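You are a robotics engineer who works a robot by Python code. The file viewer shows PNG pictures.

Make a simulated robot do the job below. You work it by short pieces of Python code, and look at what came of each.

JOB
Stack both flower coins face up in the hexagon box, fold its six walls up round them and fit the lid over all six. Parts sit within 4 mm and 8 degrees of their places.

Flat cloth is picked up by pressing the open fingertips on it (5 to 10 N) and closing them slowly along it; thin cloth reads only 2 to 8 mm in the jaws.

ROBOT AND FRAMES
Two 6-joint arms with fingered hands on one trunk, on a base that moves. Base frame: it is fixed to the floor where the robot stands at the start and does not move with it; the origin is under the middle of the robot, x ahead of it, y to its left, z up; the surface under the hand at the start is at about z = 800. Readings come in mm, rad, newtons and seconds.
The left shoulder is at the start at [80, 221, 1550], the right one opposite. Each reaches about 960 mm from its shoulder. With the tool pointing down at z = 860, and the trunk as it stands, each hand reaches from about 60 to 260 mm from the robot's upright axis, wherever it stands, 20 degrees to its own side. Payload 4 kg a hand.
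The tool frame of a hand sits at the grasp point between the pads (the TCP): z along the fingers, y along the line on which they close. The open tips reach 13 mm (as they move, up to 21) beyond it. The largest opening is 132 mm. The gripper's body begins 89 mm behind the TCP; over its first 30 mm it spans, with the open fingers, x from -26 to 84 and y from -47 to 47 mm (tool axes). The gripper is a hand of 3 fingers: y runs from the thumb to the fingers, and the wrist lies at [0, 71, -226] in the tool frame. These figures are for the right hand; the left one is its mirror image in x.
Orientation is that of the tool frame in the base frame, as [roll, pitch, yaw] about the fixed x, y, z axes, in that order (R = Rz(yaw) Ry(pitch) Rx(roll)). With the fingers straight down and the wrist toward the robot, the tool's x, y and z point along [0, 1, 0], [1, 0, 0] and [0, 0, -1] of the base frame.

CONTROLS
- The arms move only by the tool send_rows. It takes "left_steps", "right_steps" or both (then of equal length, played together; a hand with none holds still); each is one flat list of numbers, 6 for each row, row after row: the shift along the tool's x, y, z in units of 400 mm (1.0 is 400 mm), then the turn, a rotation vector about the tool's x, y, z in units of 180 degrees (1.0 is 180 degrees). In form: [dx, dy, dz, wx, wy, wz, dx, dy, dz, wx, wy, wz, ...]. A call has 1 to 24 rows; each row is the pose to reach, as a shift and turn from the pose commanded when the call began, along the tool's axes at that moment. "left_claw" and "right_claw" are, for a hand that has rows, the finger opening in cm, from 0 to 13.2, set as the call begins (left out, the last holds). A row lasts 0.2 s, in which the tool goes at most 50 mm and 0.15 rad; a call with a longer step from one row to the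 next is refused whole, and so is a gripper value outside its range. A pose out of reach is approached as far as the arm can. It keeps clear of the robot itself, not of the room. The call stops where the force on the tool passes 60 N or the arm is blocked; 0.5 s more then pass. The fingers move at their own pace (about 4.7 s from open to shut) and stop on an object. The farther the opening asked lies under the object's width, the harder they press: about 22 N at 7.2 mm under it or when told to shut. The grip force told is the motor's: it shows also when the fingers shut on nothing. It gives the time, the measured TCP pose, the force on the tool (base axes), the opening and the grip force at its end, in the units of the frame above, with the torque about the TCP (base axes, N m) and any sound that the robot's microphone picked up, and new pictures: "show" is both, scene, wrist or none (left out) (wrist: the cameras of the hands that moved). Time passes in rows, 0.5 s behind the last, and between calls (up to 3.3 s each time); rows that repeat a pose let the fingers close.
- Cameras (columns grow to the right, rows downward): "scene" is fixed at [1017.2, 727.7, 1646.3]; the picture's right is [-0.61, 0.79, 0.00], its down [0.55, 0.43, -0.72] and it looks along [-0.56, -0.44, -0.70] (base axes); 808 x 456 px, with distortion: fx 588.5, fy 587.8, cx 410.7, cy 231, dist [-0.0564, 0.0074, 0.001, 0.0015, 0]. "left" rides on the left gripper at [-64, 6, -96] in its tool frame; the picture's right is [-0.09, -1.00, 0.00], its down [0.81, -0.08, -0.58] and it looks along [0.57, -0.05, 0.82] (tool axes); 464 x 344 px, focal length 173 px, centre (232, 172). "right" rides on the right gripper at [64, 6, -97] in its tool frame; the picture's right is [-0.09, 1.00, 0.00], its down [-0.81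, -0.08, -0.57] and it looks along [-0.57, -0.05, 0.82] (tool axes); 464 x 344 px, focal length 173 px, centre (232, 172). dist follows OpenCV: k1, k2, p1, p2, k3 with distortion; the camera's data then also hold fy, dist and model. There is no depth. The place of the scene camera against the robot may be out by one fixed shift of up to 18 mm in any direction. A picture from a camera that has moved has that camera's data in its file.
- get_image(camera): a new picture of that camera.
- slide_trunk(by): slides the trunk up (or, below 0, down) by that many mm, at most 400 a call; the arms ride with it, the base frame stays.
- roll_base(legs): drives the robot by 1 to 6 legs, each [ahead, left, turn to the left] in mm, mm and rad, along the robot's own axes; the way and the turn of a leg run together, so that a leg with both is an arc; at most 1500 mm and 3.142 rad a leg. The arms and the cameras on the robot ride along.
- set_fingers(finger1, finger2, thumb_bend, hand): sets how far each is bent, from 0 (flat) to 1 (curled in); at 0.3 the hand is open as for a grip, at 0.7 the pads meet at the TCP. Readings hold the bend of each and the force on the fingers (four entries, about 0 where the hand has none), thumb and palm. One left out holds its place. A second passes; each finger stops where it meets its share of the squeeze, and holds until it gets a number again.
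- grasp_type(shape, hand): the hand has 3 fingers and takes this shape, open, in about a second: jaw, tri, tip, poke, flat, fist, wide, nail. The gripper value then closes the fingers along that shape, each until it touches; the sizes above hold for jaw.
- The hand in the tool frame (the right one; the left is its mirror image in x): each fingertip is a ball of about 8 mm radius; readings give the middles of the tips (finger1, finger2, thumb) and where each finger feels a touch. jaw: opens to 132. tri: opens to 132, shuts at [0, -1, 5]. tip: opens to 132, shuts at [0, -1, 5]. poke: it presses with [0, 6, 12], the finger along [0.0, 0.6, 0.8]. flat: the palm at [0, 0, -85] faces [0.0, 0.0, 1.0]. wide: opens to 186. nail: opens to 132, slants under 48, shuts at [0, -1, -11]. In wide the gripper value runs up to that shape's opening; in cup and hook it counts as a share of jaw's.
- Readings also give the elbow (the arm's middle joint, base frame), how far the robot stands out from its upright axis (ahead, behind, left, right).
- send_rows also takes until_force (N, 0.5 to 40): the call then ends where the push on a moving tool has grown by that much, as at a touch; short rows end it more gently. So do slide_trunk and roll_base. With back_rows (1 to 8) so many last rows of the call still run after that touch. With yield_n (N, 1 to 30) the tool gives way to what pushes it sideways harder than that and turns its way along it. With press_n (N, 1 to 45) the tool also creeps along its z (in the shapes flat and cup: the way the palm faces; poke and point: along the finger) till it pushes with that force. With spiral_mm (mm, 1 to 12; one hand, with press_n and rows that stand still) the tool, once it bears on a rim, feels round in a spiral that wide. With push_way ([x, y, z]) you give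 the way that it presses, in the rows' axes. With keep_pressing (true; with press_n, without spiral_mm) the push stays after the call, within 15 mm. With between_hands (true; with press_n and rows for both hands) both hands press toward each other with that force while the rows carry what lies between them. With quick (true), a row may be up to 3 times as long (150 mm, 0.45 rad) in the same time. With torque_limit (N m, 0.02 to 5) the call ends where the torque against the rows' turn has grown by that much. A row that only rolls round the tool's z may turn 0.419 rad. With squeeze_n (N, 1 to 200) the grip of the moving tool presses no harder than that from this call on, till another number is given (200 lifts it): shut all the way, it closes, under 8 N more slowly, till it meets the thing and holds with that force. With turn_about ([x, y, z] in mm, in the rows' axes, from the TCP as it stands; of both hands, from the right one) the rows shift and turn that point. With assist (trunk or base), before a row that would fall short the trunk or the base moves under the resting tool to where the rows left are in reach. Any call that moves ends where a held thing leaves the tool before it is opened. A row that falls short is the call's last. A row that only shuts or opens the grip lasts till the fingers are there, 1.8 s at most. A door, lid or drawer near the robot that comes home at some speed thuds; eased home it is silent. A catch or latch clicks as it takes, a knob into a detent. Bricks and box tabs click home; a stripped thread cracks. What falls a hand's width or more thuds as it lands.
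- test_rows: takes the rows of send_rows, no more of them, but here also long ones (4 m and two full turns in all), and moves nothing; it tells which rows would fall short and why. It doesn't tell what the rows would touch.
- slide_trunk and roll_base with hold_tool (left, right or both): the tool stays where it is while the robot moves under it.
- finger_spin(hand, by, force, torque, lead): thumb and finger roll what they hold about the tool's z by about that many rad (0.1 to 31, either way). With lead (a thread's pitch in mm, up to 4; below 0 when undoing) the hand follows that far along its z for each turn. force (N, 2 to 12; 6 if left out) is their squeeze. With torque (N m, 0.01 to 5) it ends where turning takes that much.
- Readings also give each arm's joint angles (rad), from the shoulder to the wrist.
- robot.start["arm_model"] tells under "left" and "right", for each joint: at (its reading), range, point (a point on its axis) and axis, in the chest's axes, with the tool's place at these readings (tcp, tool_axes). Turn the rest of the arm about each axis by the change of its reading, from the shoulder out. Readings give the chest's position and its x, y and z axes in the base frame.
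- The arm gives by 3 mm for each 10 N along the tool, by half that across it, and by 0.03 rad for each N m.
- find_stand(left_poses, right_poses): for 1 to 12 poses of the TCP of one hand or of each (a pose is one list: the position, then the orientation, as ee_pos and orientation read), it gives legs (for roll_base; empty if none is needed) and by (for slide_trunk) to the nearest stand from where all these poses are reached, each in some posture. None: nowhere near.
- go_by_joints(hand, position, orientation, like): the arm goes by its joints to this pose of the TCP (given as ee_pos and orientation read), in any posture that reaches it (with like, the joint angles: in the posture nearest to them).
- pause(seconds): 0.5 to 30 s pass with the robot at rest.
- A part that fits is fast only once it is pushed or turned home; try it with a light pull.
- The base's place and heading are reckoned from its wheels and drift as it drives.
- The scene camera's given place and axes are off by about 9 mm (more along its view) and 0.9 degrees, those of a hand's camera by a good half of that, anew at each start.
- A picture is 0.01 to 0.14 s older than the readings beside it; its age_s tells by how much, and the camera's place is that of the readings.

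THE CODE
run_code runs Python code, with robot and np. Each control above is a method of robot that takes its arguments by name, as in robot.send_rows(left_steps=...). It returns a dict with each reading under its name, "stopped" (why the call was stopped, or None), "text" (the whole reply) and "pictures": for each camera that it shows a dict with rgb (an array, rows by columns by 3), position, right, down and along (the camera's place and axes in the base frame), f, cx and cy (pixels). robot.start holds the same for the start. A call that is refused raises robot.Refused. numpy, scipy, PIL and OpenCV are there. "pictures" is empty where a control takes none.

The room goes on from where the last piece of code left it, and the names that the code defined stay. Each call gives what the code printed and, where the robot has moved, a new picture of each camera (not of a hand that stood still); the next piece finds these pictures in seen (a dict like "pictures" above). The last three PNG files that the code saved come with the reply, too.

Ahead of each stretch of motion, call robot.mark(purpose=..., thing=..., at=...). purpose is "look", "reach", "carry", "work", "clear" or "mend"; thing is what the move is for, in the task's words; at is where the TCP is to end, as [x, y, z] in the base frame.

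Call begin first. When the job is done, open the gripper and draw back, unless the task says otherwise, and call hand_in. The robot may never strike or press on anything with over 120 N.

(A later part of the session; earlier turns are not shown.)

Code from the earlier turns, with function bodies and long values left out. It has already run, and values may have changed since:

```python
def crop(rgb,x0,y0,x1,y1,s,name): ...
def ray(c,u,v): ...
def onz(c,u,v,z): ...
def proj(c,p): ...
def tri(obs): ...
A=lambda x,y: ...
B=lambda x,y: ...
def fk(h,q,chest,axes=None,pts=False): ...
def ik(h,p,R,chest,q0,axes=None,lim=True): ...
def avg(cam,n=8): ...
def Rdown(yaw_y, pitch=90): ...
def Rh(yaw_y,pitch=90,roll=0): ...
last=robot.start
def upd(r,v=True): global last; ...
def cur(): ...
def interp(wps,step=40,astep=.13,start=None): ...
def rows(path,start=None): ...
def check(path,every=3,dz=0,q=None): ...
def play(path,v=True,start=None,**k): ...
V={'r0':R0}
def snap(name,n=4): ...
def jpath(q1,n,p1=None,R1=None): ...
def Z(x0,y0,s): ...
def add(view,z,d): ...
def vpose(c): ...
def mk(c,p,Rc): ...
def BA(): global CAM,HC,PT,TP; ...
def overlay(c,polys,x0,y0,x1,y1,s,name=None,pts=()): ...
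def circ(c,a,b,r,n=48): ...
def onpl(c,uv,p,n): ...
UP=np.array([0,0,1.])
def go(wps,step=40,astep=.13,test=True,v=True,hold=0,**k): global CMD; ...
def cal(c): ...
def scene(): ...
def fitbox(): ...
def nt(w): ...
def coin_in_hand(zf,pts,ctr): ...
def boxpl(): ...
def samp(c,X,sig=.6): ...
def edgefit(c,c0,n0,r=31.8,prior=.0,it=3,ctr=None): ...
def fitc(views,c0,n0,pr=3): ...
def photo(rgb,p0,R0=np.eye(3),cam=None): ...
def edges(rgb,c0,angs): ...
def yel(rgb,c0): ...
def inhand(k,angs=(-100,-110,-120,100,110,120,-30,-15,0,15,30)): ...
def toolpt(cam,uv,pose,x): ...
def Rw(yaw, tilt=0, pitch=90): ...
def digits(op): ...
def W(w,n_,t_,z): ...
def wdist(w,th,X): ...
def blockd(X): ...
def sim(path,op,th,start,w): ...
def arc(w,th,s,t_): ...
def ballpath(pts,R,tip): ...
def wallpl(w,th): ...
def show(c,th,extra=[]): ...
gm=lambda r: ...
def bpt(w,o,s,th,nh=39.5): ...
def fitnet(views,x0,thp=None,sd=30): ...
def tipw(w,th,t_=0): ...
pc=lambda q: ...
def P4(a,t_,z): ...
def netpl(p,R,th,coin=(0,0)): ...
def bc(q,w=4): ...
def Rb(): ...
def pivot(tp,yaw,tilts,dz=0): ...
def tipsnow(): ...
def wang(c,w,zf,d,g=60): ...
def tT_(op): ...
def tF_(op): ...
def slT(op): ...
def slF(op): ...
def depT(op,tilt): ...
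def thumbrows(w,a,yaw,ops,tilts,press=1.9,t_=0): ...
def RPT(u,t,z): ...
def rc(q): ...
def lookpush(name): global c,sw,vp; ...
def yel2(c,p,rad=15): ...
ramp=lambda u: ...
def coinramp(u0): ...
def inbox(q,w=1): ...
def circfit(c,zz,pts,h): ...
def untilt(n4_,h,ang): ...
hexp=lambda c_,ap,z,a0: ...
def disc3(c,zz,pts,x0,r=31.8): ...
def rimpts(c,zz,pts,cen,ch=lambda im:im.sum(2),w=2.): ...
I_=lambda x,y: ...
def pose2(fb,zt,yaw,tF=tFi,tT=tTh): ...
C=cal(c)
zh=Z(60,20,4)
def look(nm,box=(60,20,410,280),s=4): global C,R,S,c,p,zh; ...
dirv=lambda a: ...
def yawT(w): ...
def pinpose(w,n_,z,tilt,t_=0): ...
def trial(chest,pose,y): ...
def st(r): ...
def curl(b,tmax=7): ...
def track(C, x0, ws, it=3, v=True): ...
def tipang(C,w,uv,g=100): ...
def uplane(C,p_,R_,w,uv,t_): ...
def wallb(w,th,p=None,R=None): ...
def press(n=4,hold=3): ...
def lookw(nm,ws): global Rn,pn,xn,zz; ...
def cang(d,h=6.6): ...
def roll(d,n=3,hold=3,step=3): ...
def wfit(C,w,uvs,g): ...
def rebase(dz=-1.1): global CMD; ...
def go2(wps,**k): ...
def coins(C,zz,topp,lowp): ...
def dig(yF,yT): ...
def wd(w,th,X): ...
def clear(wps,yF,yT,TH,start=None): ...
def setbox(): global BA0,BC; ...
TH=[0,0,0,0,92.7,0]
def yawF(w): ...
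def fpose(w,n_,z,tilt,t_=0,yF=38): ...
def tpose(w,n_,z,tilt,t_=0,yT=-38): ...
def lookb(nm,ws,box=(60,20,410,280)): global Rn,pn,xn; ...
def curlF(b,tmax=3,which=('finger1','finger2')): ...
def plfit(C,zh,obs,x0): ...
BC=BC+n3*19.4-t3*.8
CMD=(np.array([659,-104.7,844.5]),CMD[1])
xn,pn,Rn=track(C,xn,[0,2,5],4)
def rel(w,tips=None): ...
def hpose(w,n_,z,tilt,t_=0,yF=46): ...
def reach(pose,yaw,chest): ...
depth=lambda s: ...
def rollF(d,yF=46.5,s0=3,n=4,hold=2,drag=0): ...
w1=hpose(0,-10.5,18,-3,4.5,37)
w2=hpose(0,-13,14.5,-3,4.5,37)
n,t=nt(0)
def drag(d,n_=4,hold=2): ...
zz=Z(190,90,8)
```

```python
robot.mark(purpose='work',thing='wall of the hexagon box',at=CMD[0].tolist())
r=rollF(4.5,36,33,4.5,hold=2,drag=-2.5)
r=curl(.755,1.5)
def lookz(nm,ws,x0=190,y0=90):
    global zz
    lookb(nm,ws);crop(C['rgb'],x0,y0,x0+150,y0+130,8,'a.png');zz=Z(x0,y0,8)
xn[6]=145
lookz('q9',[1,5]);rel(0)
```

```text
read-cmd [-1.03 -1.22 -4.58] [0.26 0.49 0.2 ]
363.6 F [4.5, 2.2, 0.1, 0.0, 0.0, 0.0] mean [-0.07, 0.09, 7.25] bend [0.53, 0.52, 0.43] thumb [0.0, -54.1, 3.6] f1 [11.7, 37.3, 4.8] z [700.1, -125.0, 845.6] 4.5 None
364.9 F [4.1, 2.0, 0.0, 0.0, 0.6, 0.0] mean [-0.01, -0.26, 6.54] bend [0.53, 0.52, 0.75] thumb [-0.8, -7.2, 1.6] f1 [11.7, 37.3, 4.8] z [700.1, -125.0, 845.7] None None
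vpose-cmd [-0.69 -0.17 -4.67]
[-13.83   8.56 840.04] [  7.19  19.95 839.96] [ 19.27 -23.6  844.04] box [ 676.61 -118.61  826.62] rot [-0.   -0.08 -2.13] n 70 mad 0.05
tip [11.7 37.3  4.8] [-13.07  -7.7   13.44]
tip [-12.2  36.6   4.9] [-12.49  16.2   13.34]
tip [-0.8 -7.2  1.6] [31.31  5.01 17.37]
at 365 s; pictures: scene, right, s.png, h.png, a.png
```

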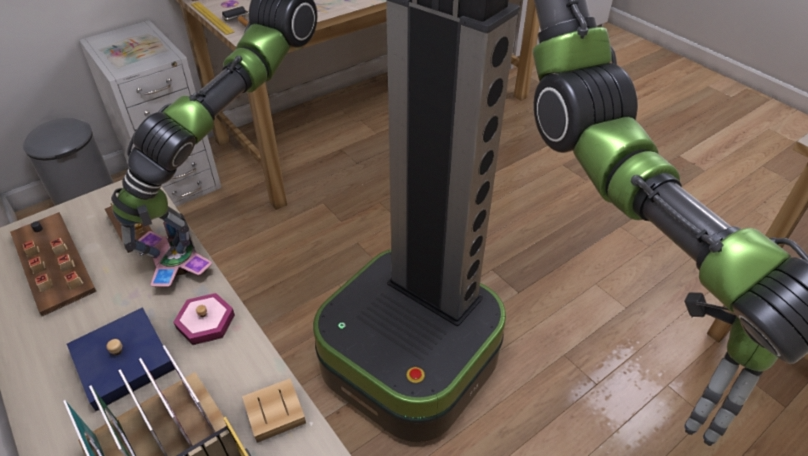

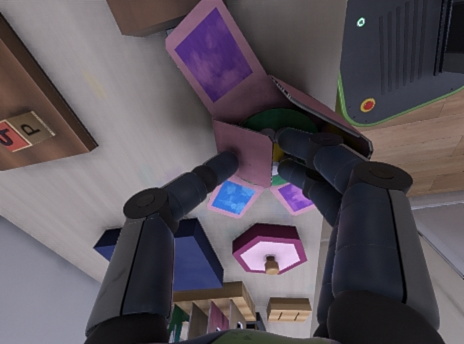

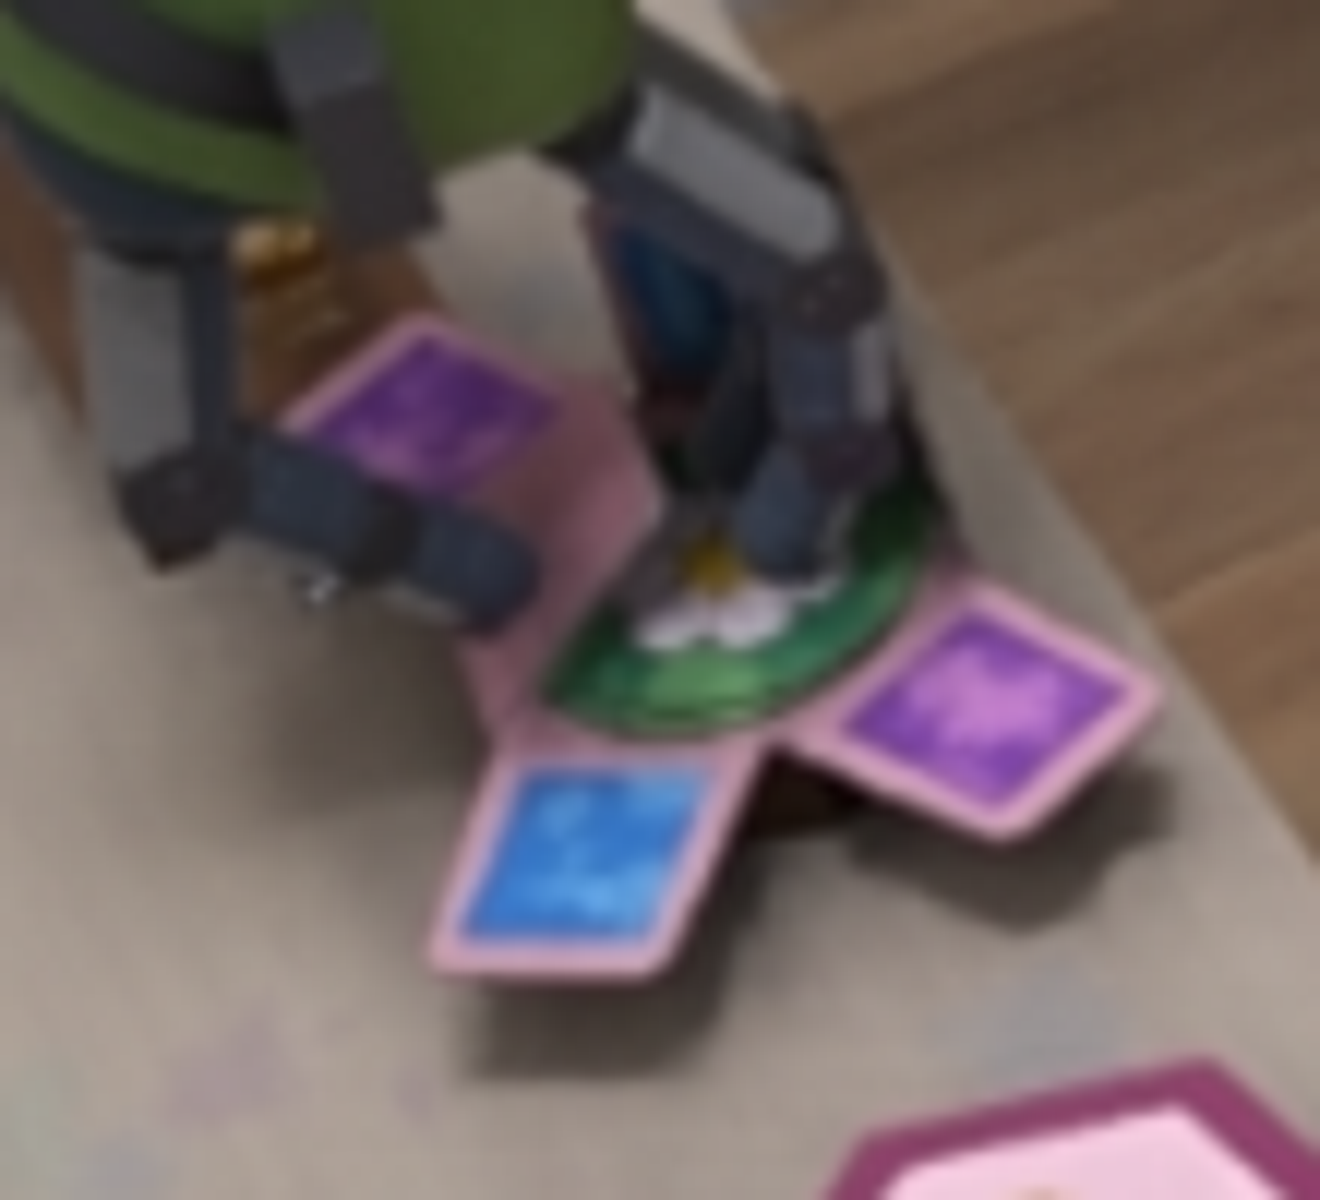

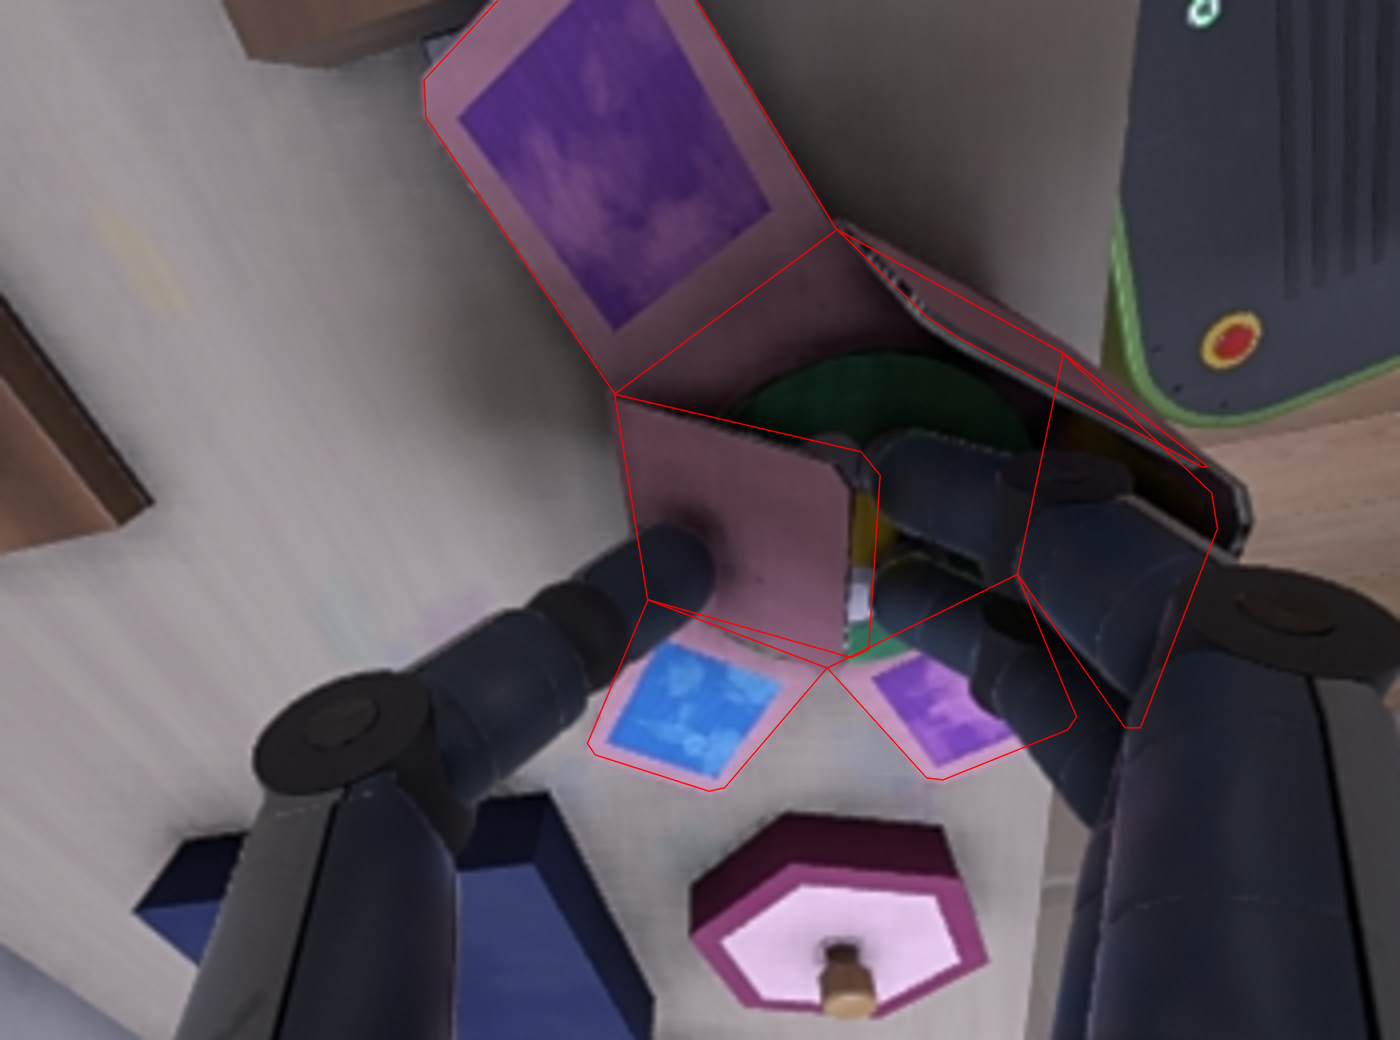

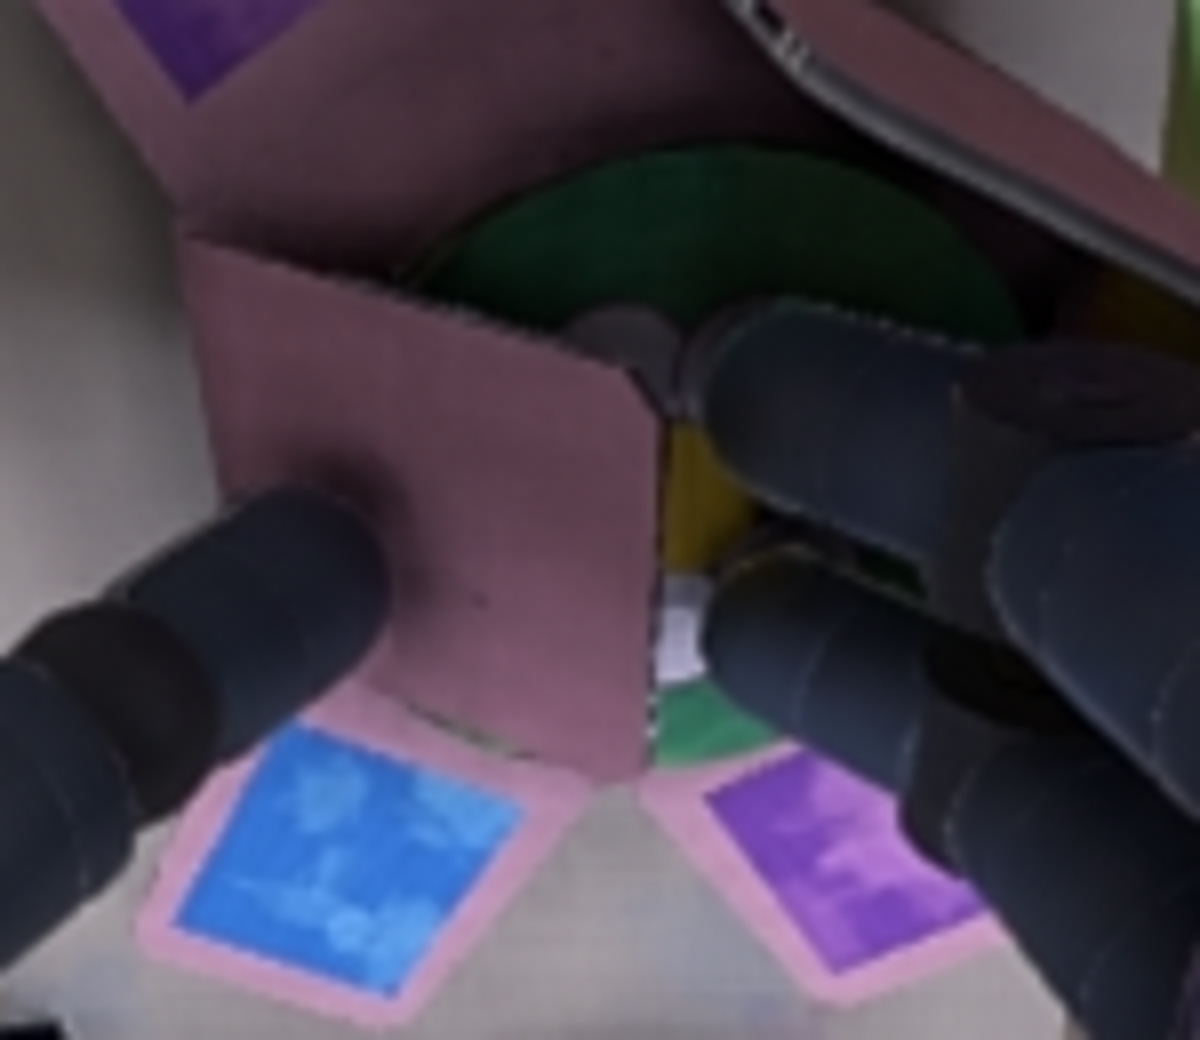

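```python
r=st(upd(robot.set_fingers(thumb_bend=.79,hand='right'),False))
r=rollF(-4.5,36,37,6,hold=3)
lookz('r0',[1,5]);rel(0)
```

```text
366.4 F [4.1, 2.0, 0.0, 0.0, 0.5, 0.1] mean [0.34, -0.53, 6.29] bend [0.53, 0.52, 0.69] thumb [0.1, -8.3, 2.1] f1 [11.7, 37.3, 4.8] z [700.0, -124.9, 845.7] None None
  read-cmd [0. 0. 0.] [0. 0. 0.]
367.8 F [0.7, 0.0, 0.0, 0.1, 0.5, 0.1] mean [0.05, -0.45, 6.02] bend [0.52, 0.52, 0.76] thumb [0.2, 0.1, -0.6] f1 [12.4, 37.5, 4.9] z [703.9, -124.7, 843.5] None None
vpose-cmd [-0.55  0.05 -0.3 ]
[-12.81   6.3  840.25] [  8.49  18.21 840.39] [ 16.63 -20.12 843.8 ] box [ 677.16 -118.75  826.27] rot [-0.1  -0.01 -2.07] n 59 mad 0.06
tip [12.4 37.5  4.9] [-11.17  -8.04  13.98]
tip [-12.   37.1   4.8] [-10.87  16.36  14.15]
tip [ 0.2  0.1 -0.6] [26.41  4.31 17.52]
at 368 s; pictures: scene, right, s.png, h.png, a.png
```

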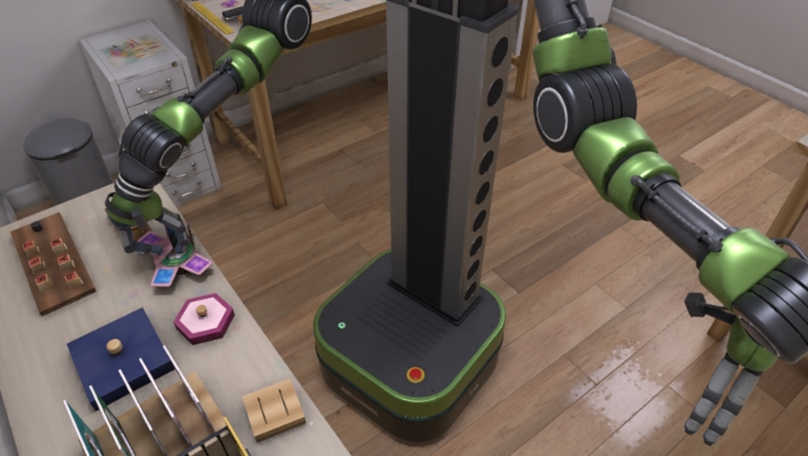

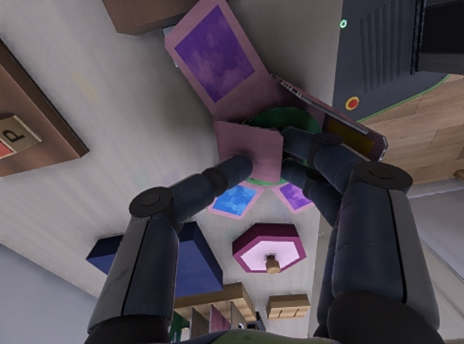

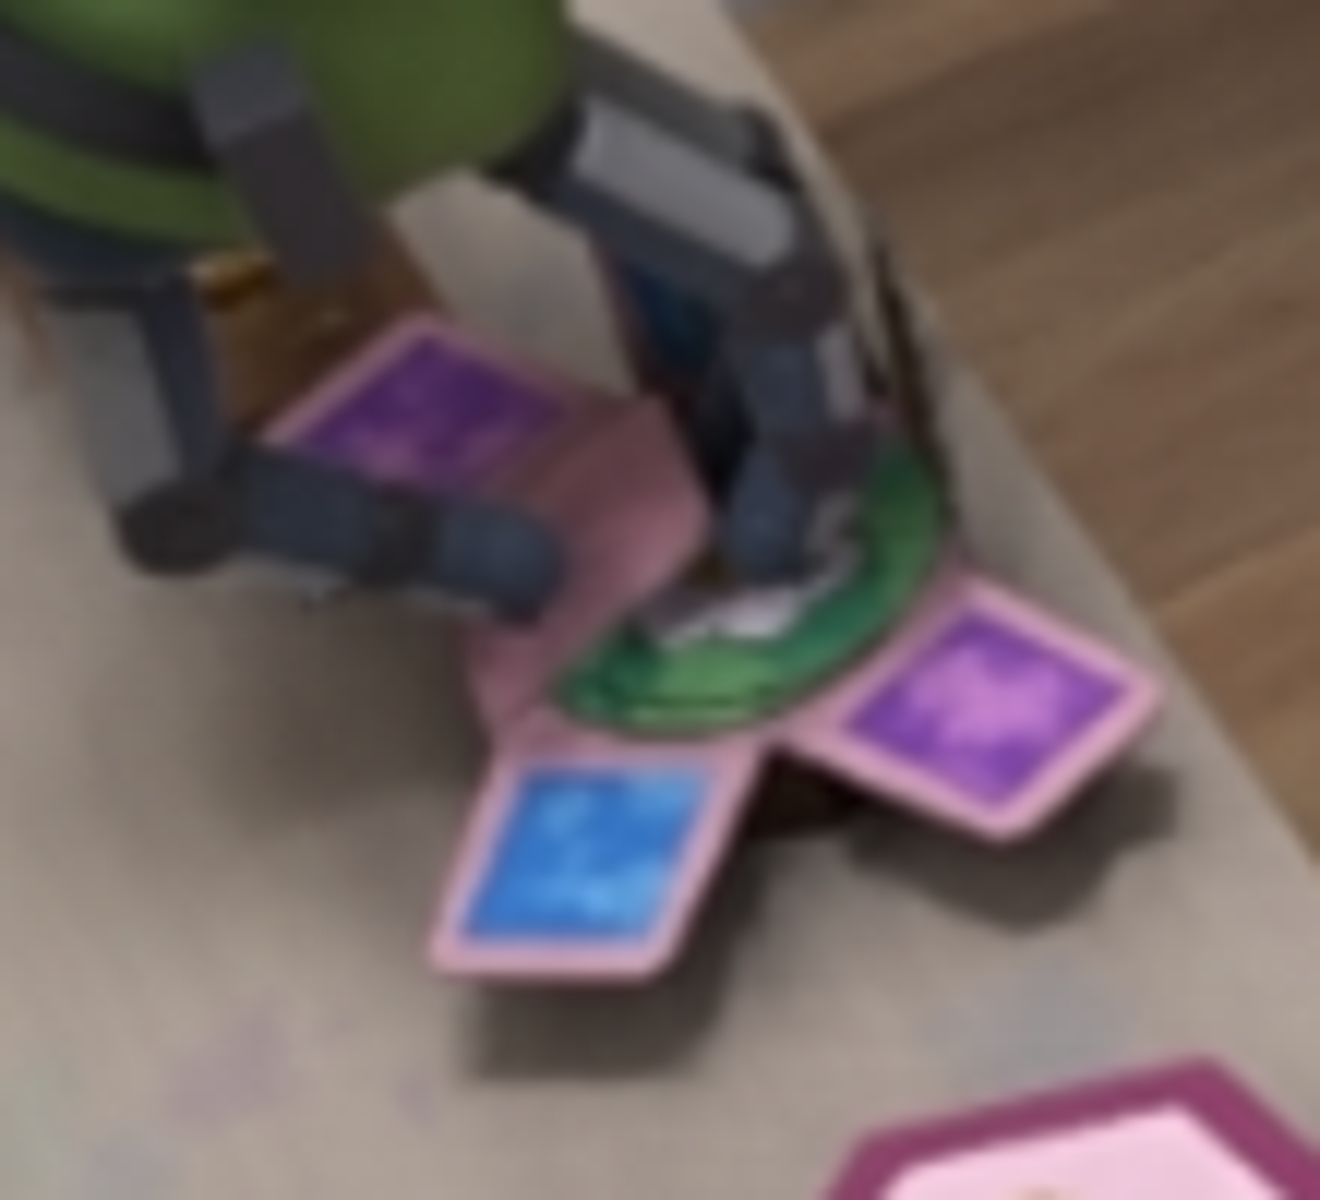

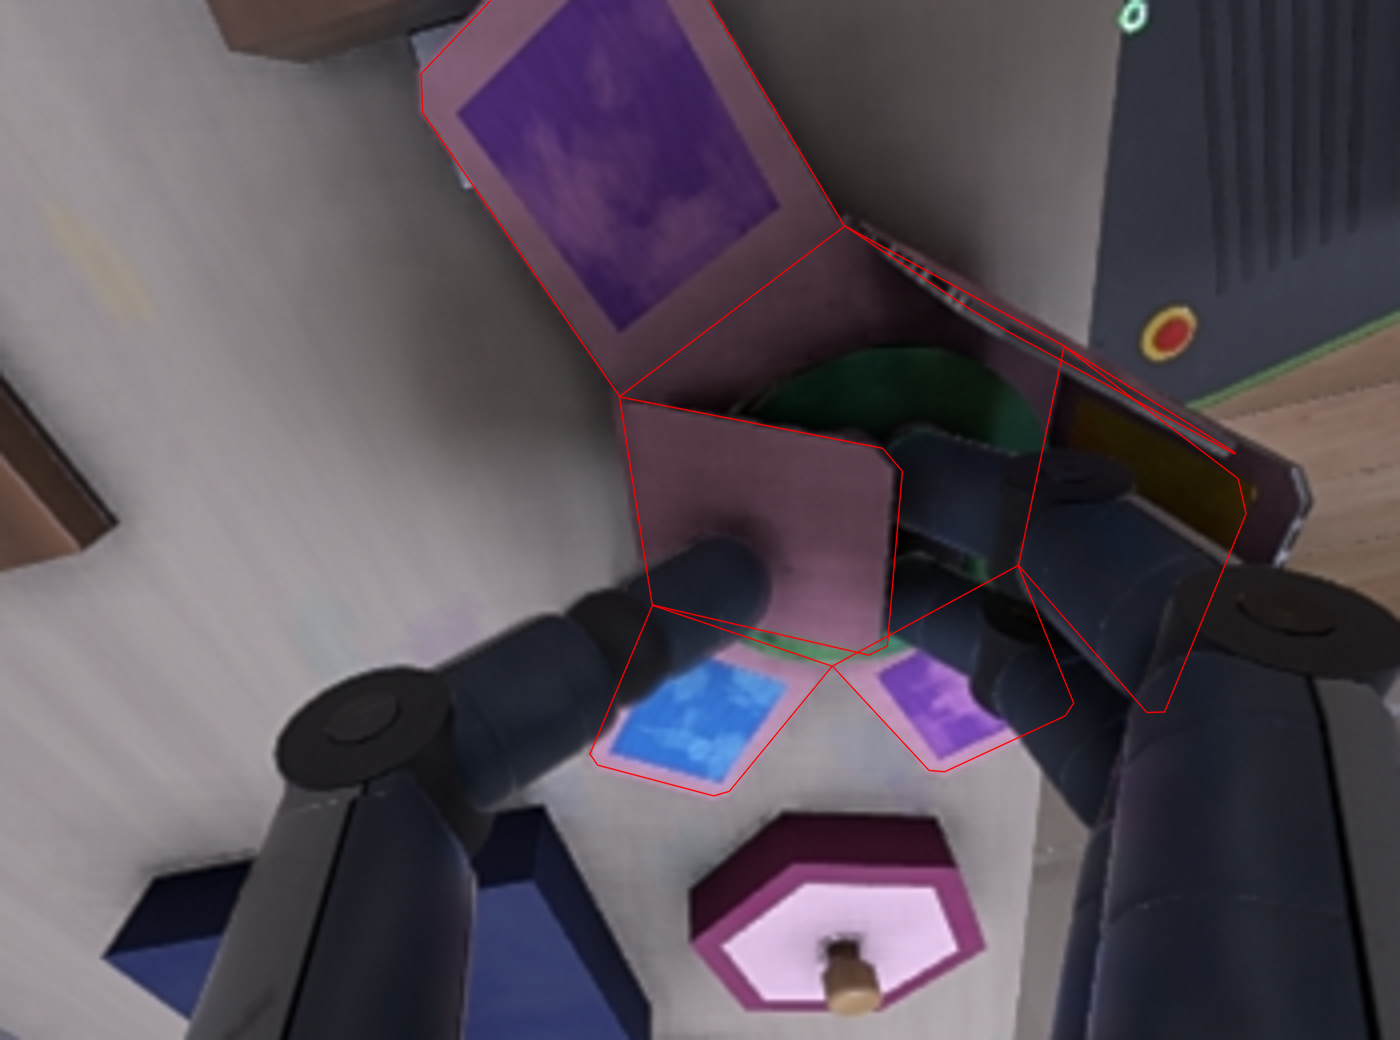

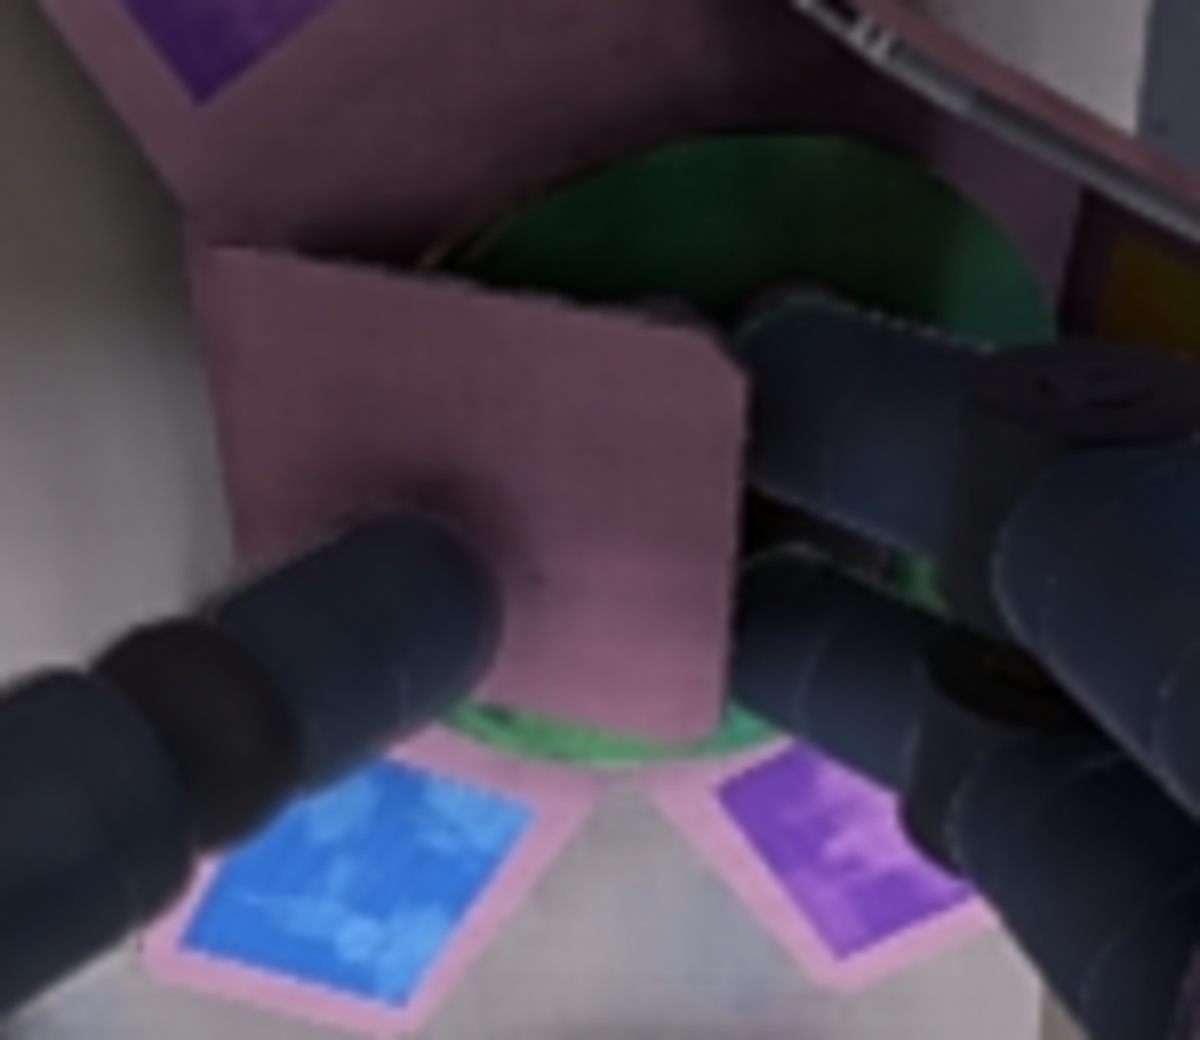

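```python
print(last['stopped'],wfit(C,0,[zz(738,550),zz(725,700),zz(745,400),zz(600,722),zz(560,298)],146))
r=press(4.5,2)
r=st(upd(robot.pause(seconds=1.5),False))
lookz('r1',[1,5]);rel(0)
```

```text
stopped in row 5 (right hand): the held thing left the tool; the commanded pose is now the measured one (np.float64(143.6), array([0.8, 0.9, 1.5, 1.5, 1.4]))
  read-cmd [ 0.1 -0.2 -0.5] [ 0.18 -0.01 -0.11]
369.4 F [3.1, 0.4, 0.0, 0.0, 0.5, 0.0] mean [0.11, -0.08, 3.73] bend [0.52, 0.52, 0.68] thumb [0.1, -4.7, -2.8] f1 [12.4, 37.5, 4.9] z [704.0, -124.9, 843.0] 4.5 None
370.9 F [2.8, 1.1, 0.0, 0.0, 0.3, 0.0] mean [0.07, 0.05, 4.08] bend [0.52, 0.52, 0.65] thumb [-0.4, -6.3, -3.8] f1 [12.4, 37.5, 4.9] z [703.5, -124.4, 843.4] 4.5 None
vpose-cmd [-0.88 -0.01 -0.41]
[-13.14   6.45 840.28] [  8.16  18.37 840.44] [ 20.14 -25.35 846.52] box [ 676.86 -118.73  826.94] rot [-0.05  0.01 -2.01] n 66 mad 0.05
tip [12.4 37.5  4.9] [-11.2   -8.13  13.33]
tip [-12.   37.1   4.8] [-10.89  16.27  13.51]
tip [-0.4 -6.3 -3.8] [32.98  4.82 19.58]
at 371 s; pictures: scene, right, s.png, h.png, a.png
```

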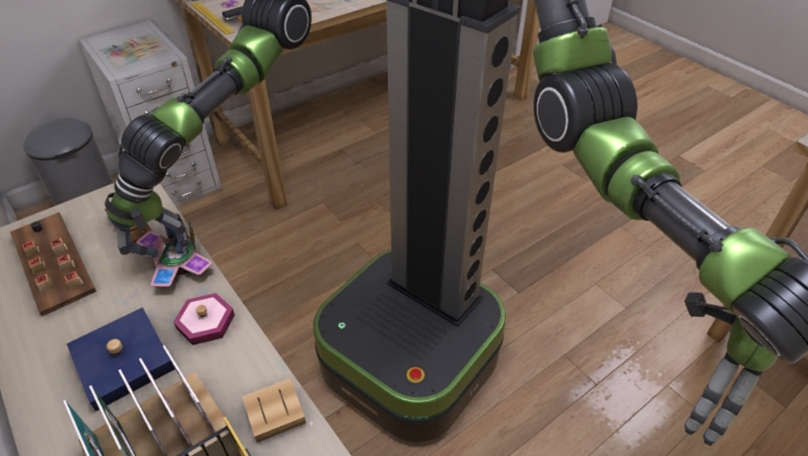

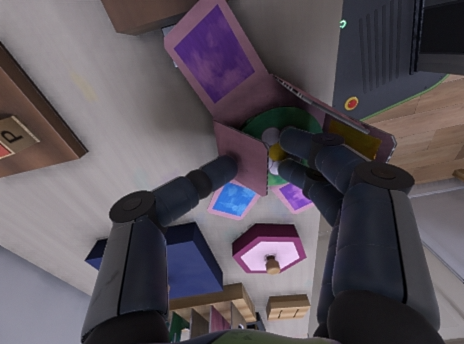

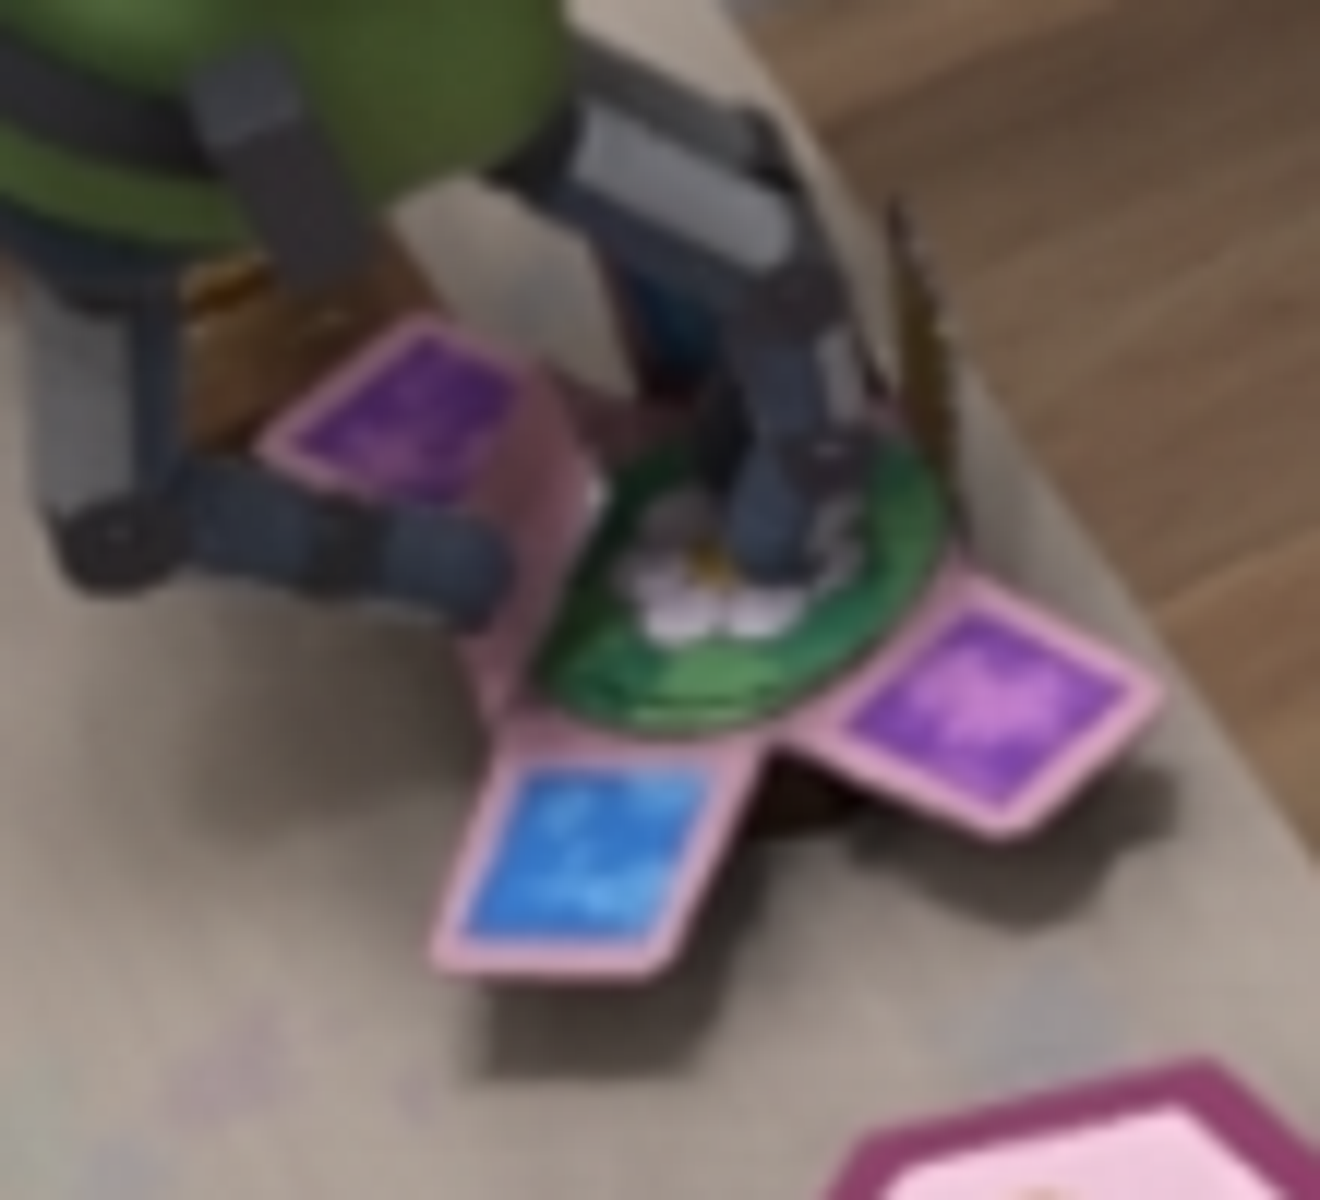

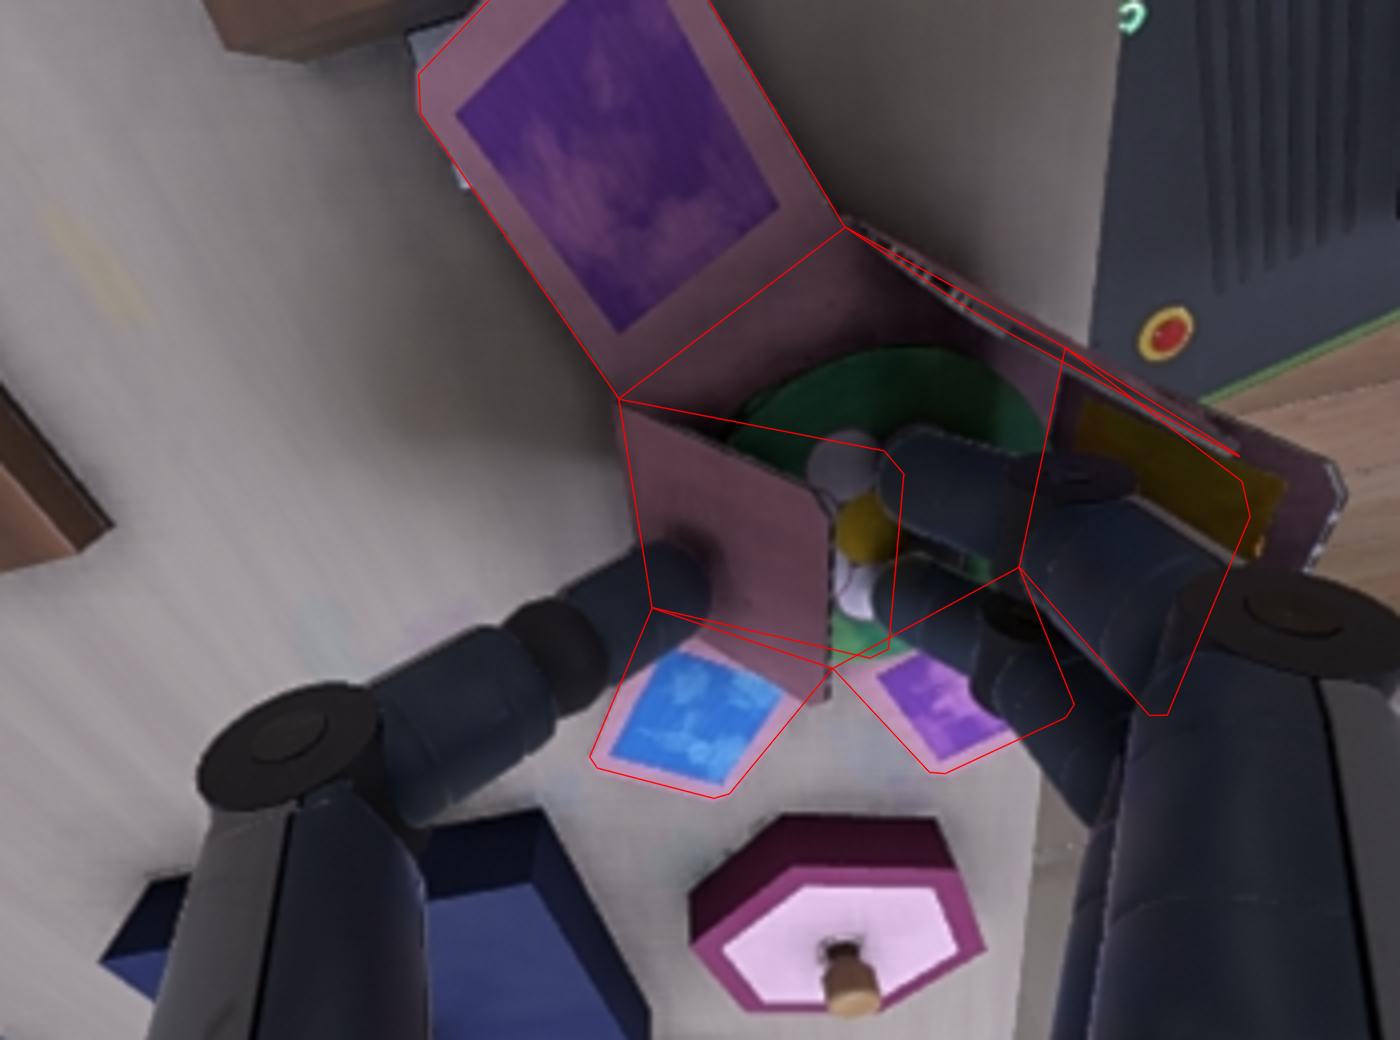

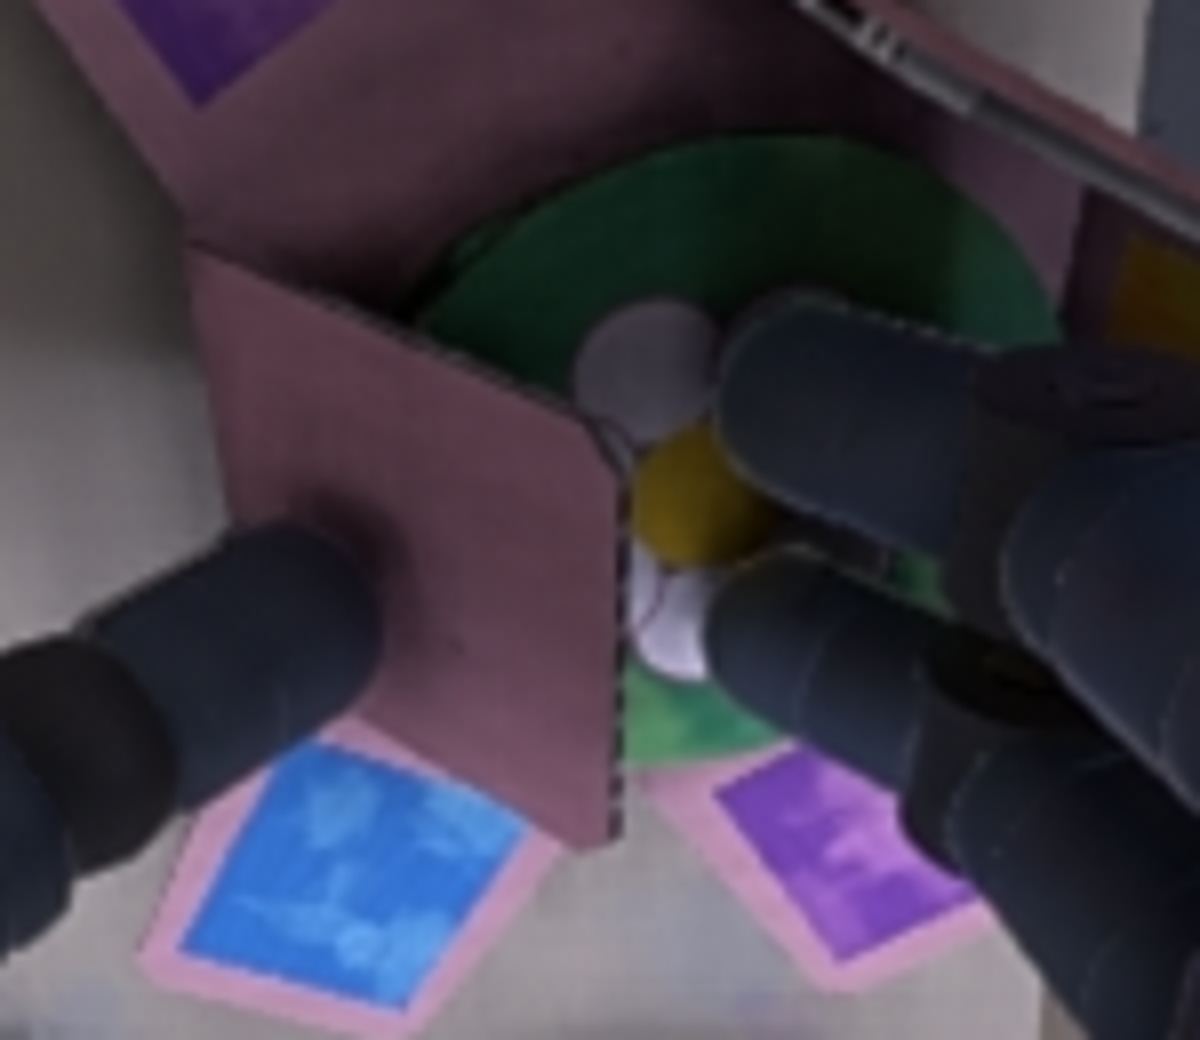

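```python
print(tipang(C,3,zh(1335,520),80),tipang(C,0,zh(831,600),125))
crop(V['n4']['rgb'],295,0,440,145,8,'a.png')
crop(V['p9']['rgb'],250,205,335,280,14,'b.png')
crop(V['q4']['rgb'],255,210,345,285,14,'c.png')
```

```text
78.3 124.1
at 371 s; pictures: a.png, b.png, c.png
```

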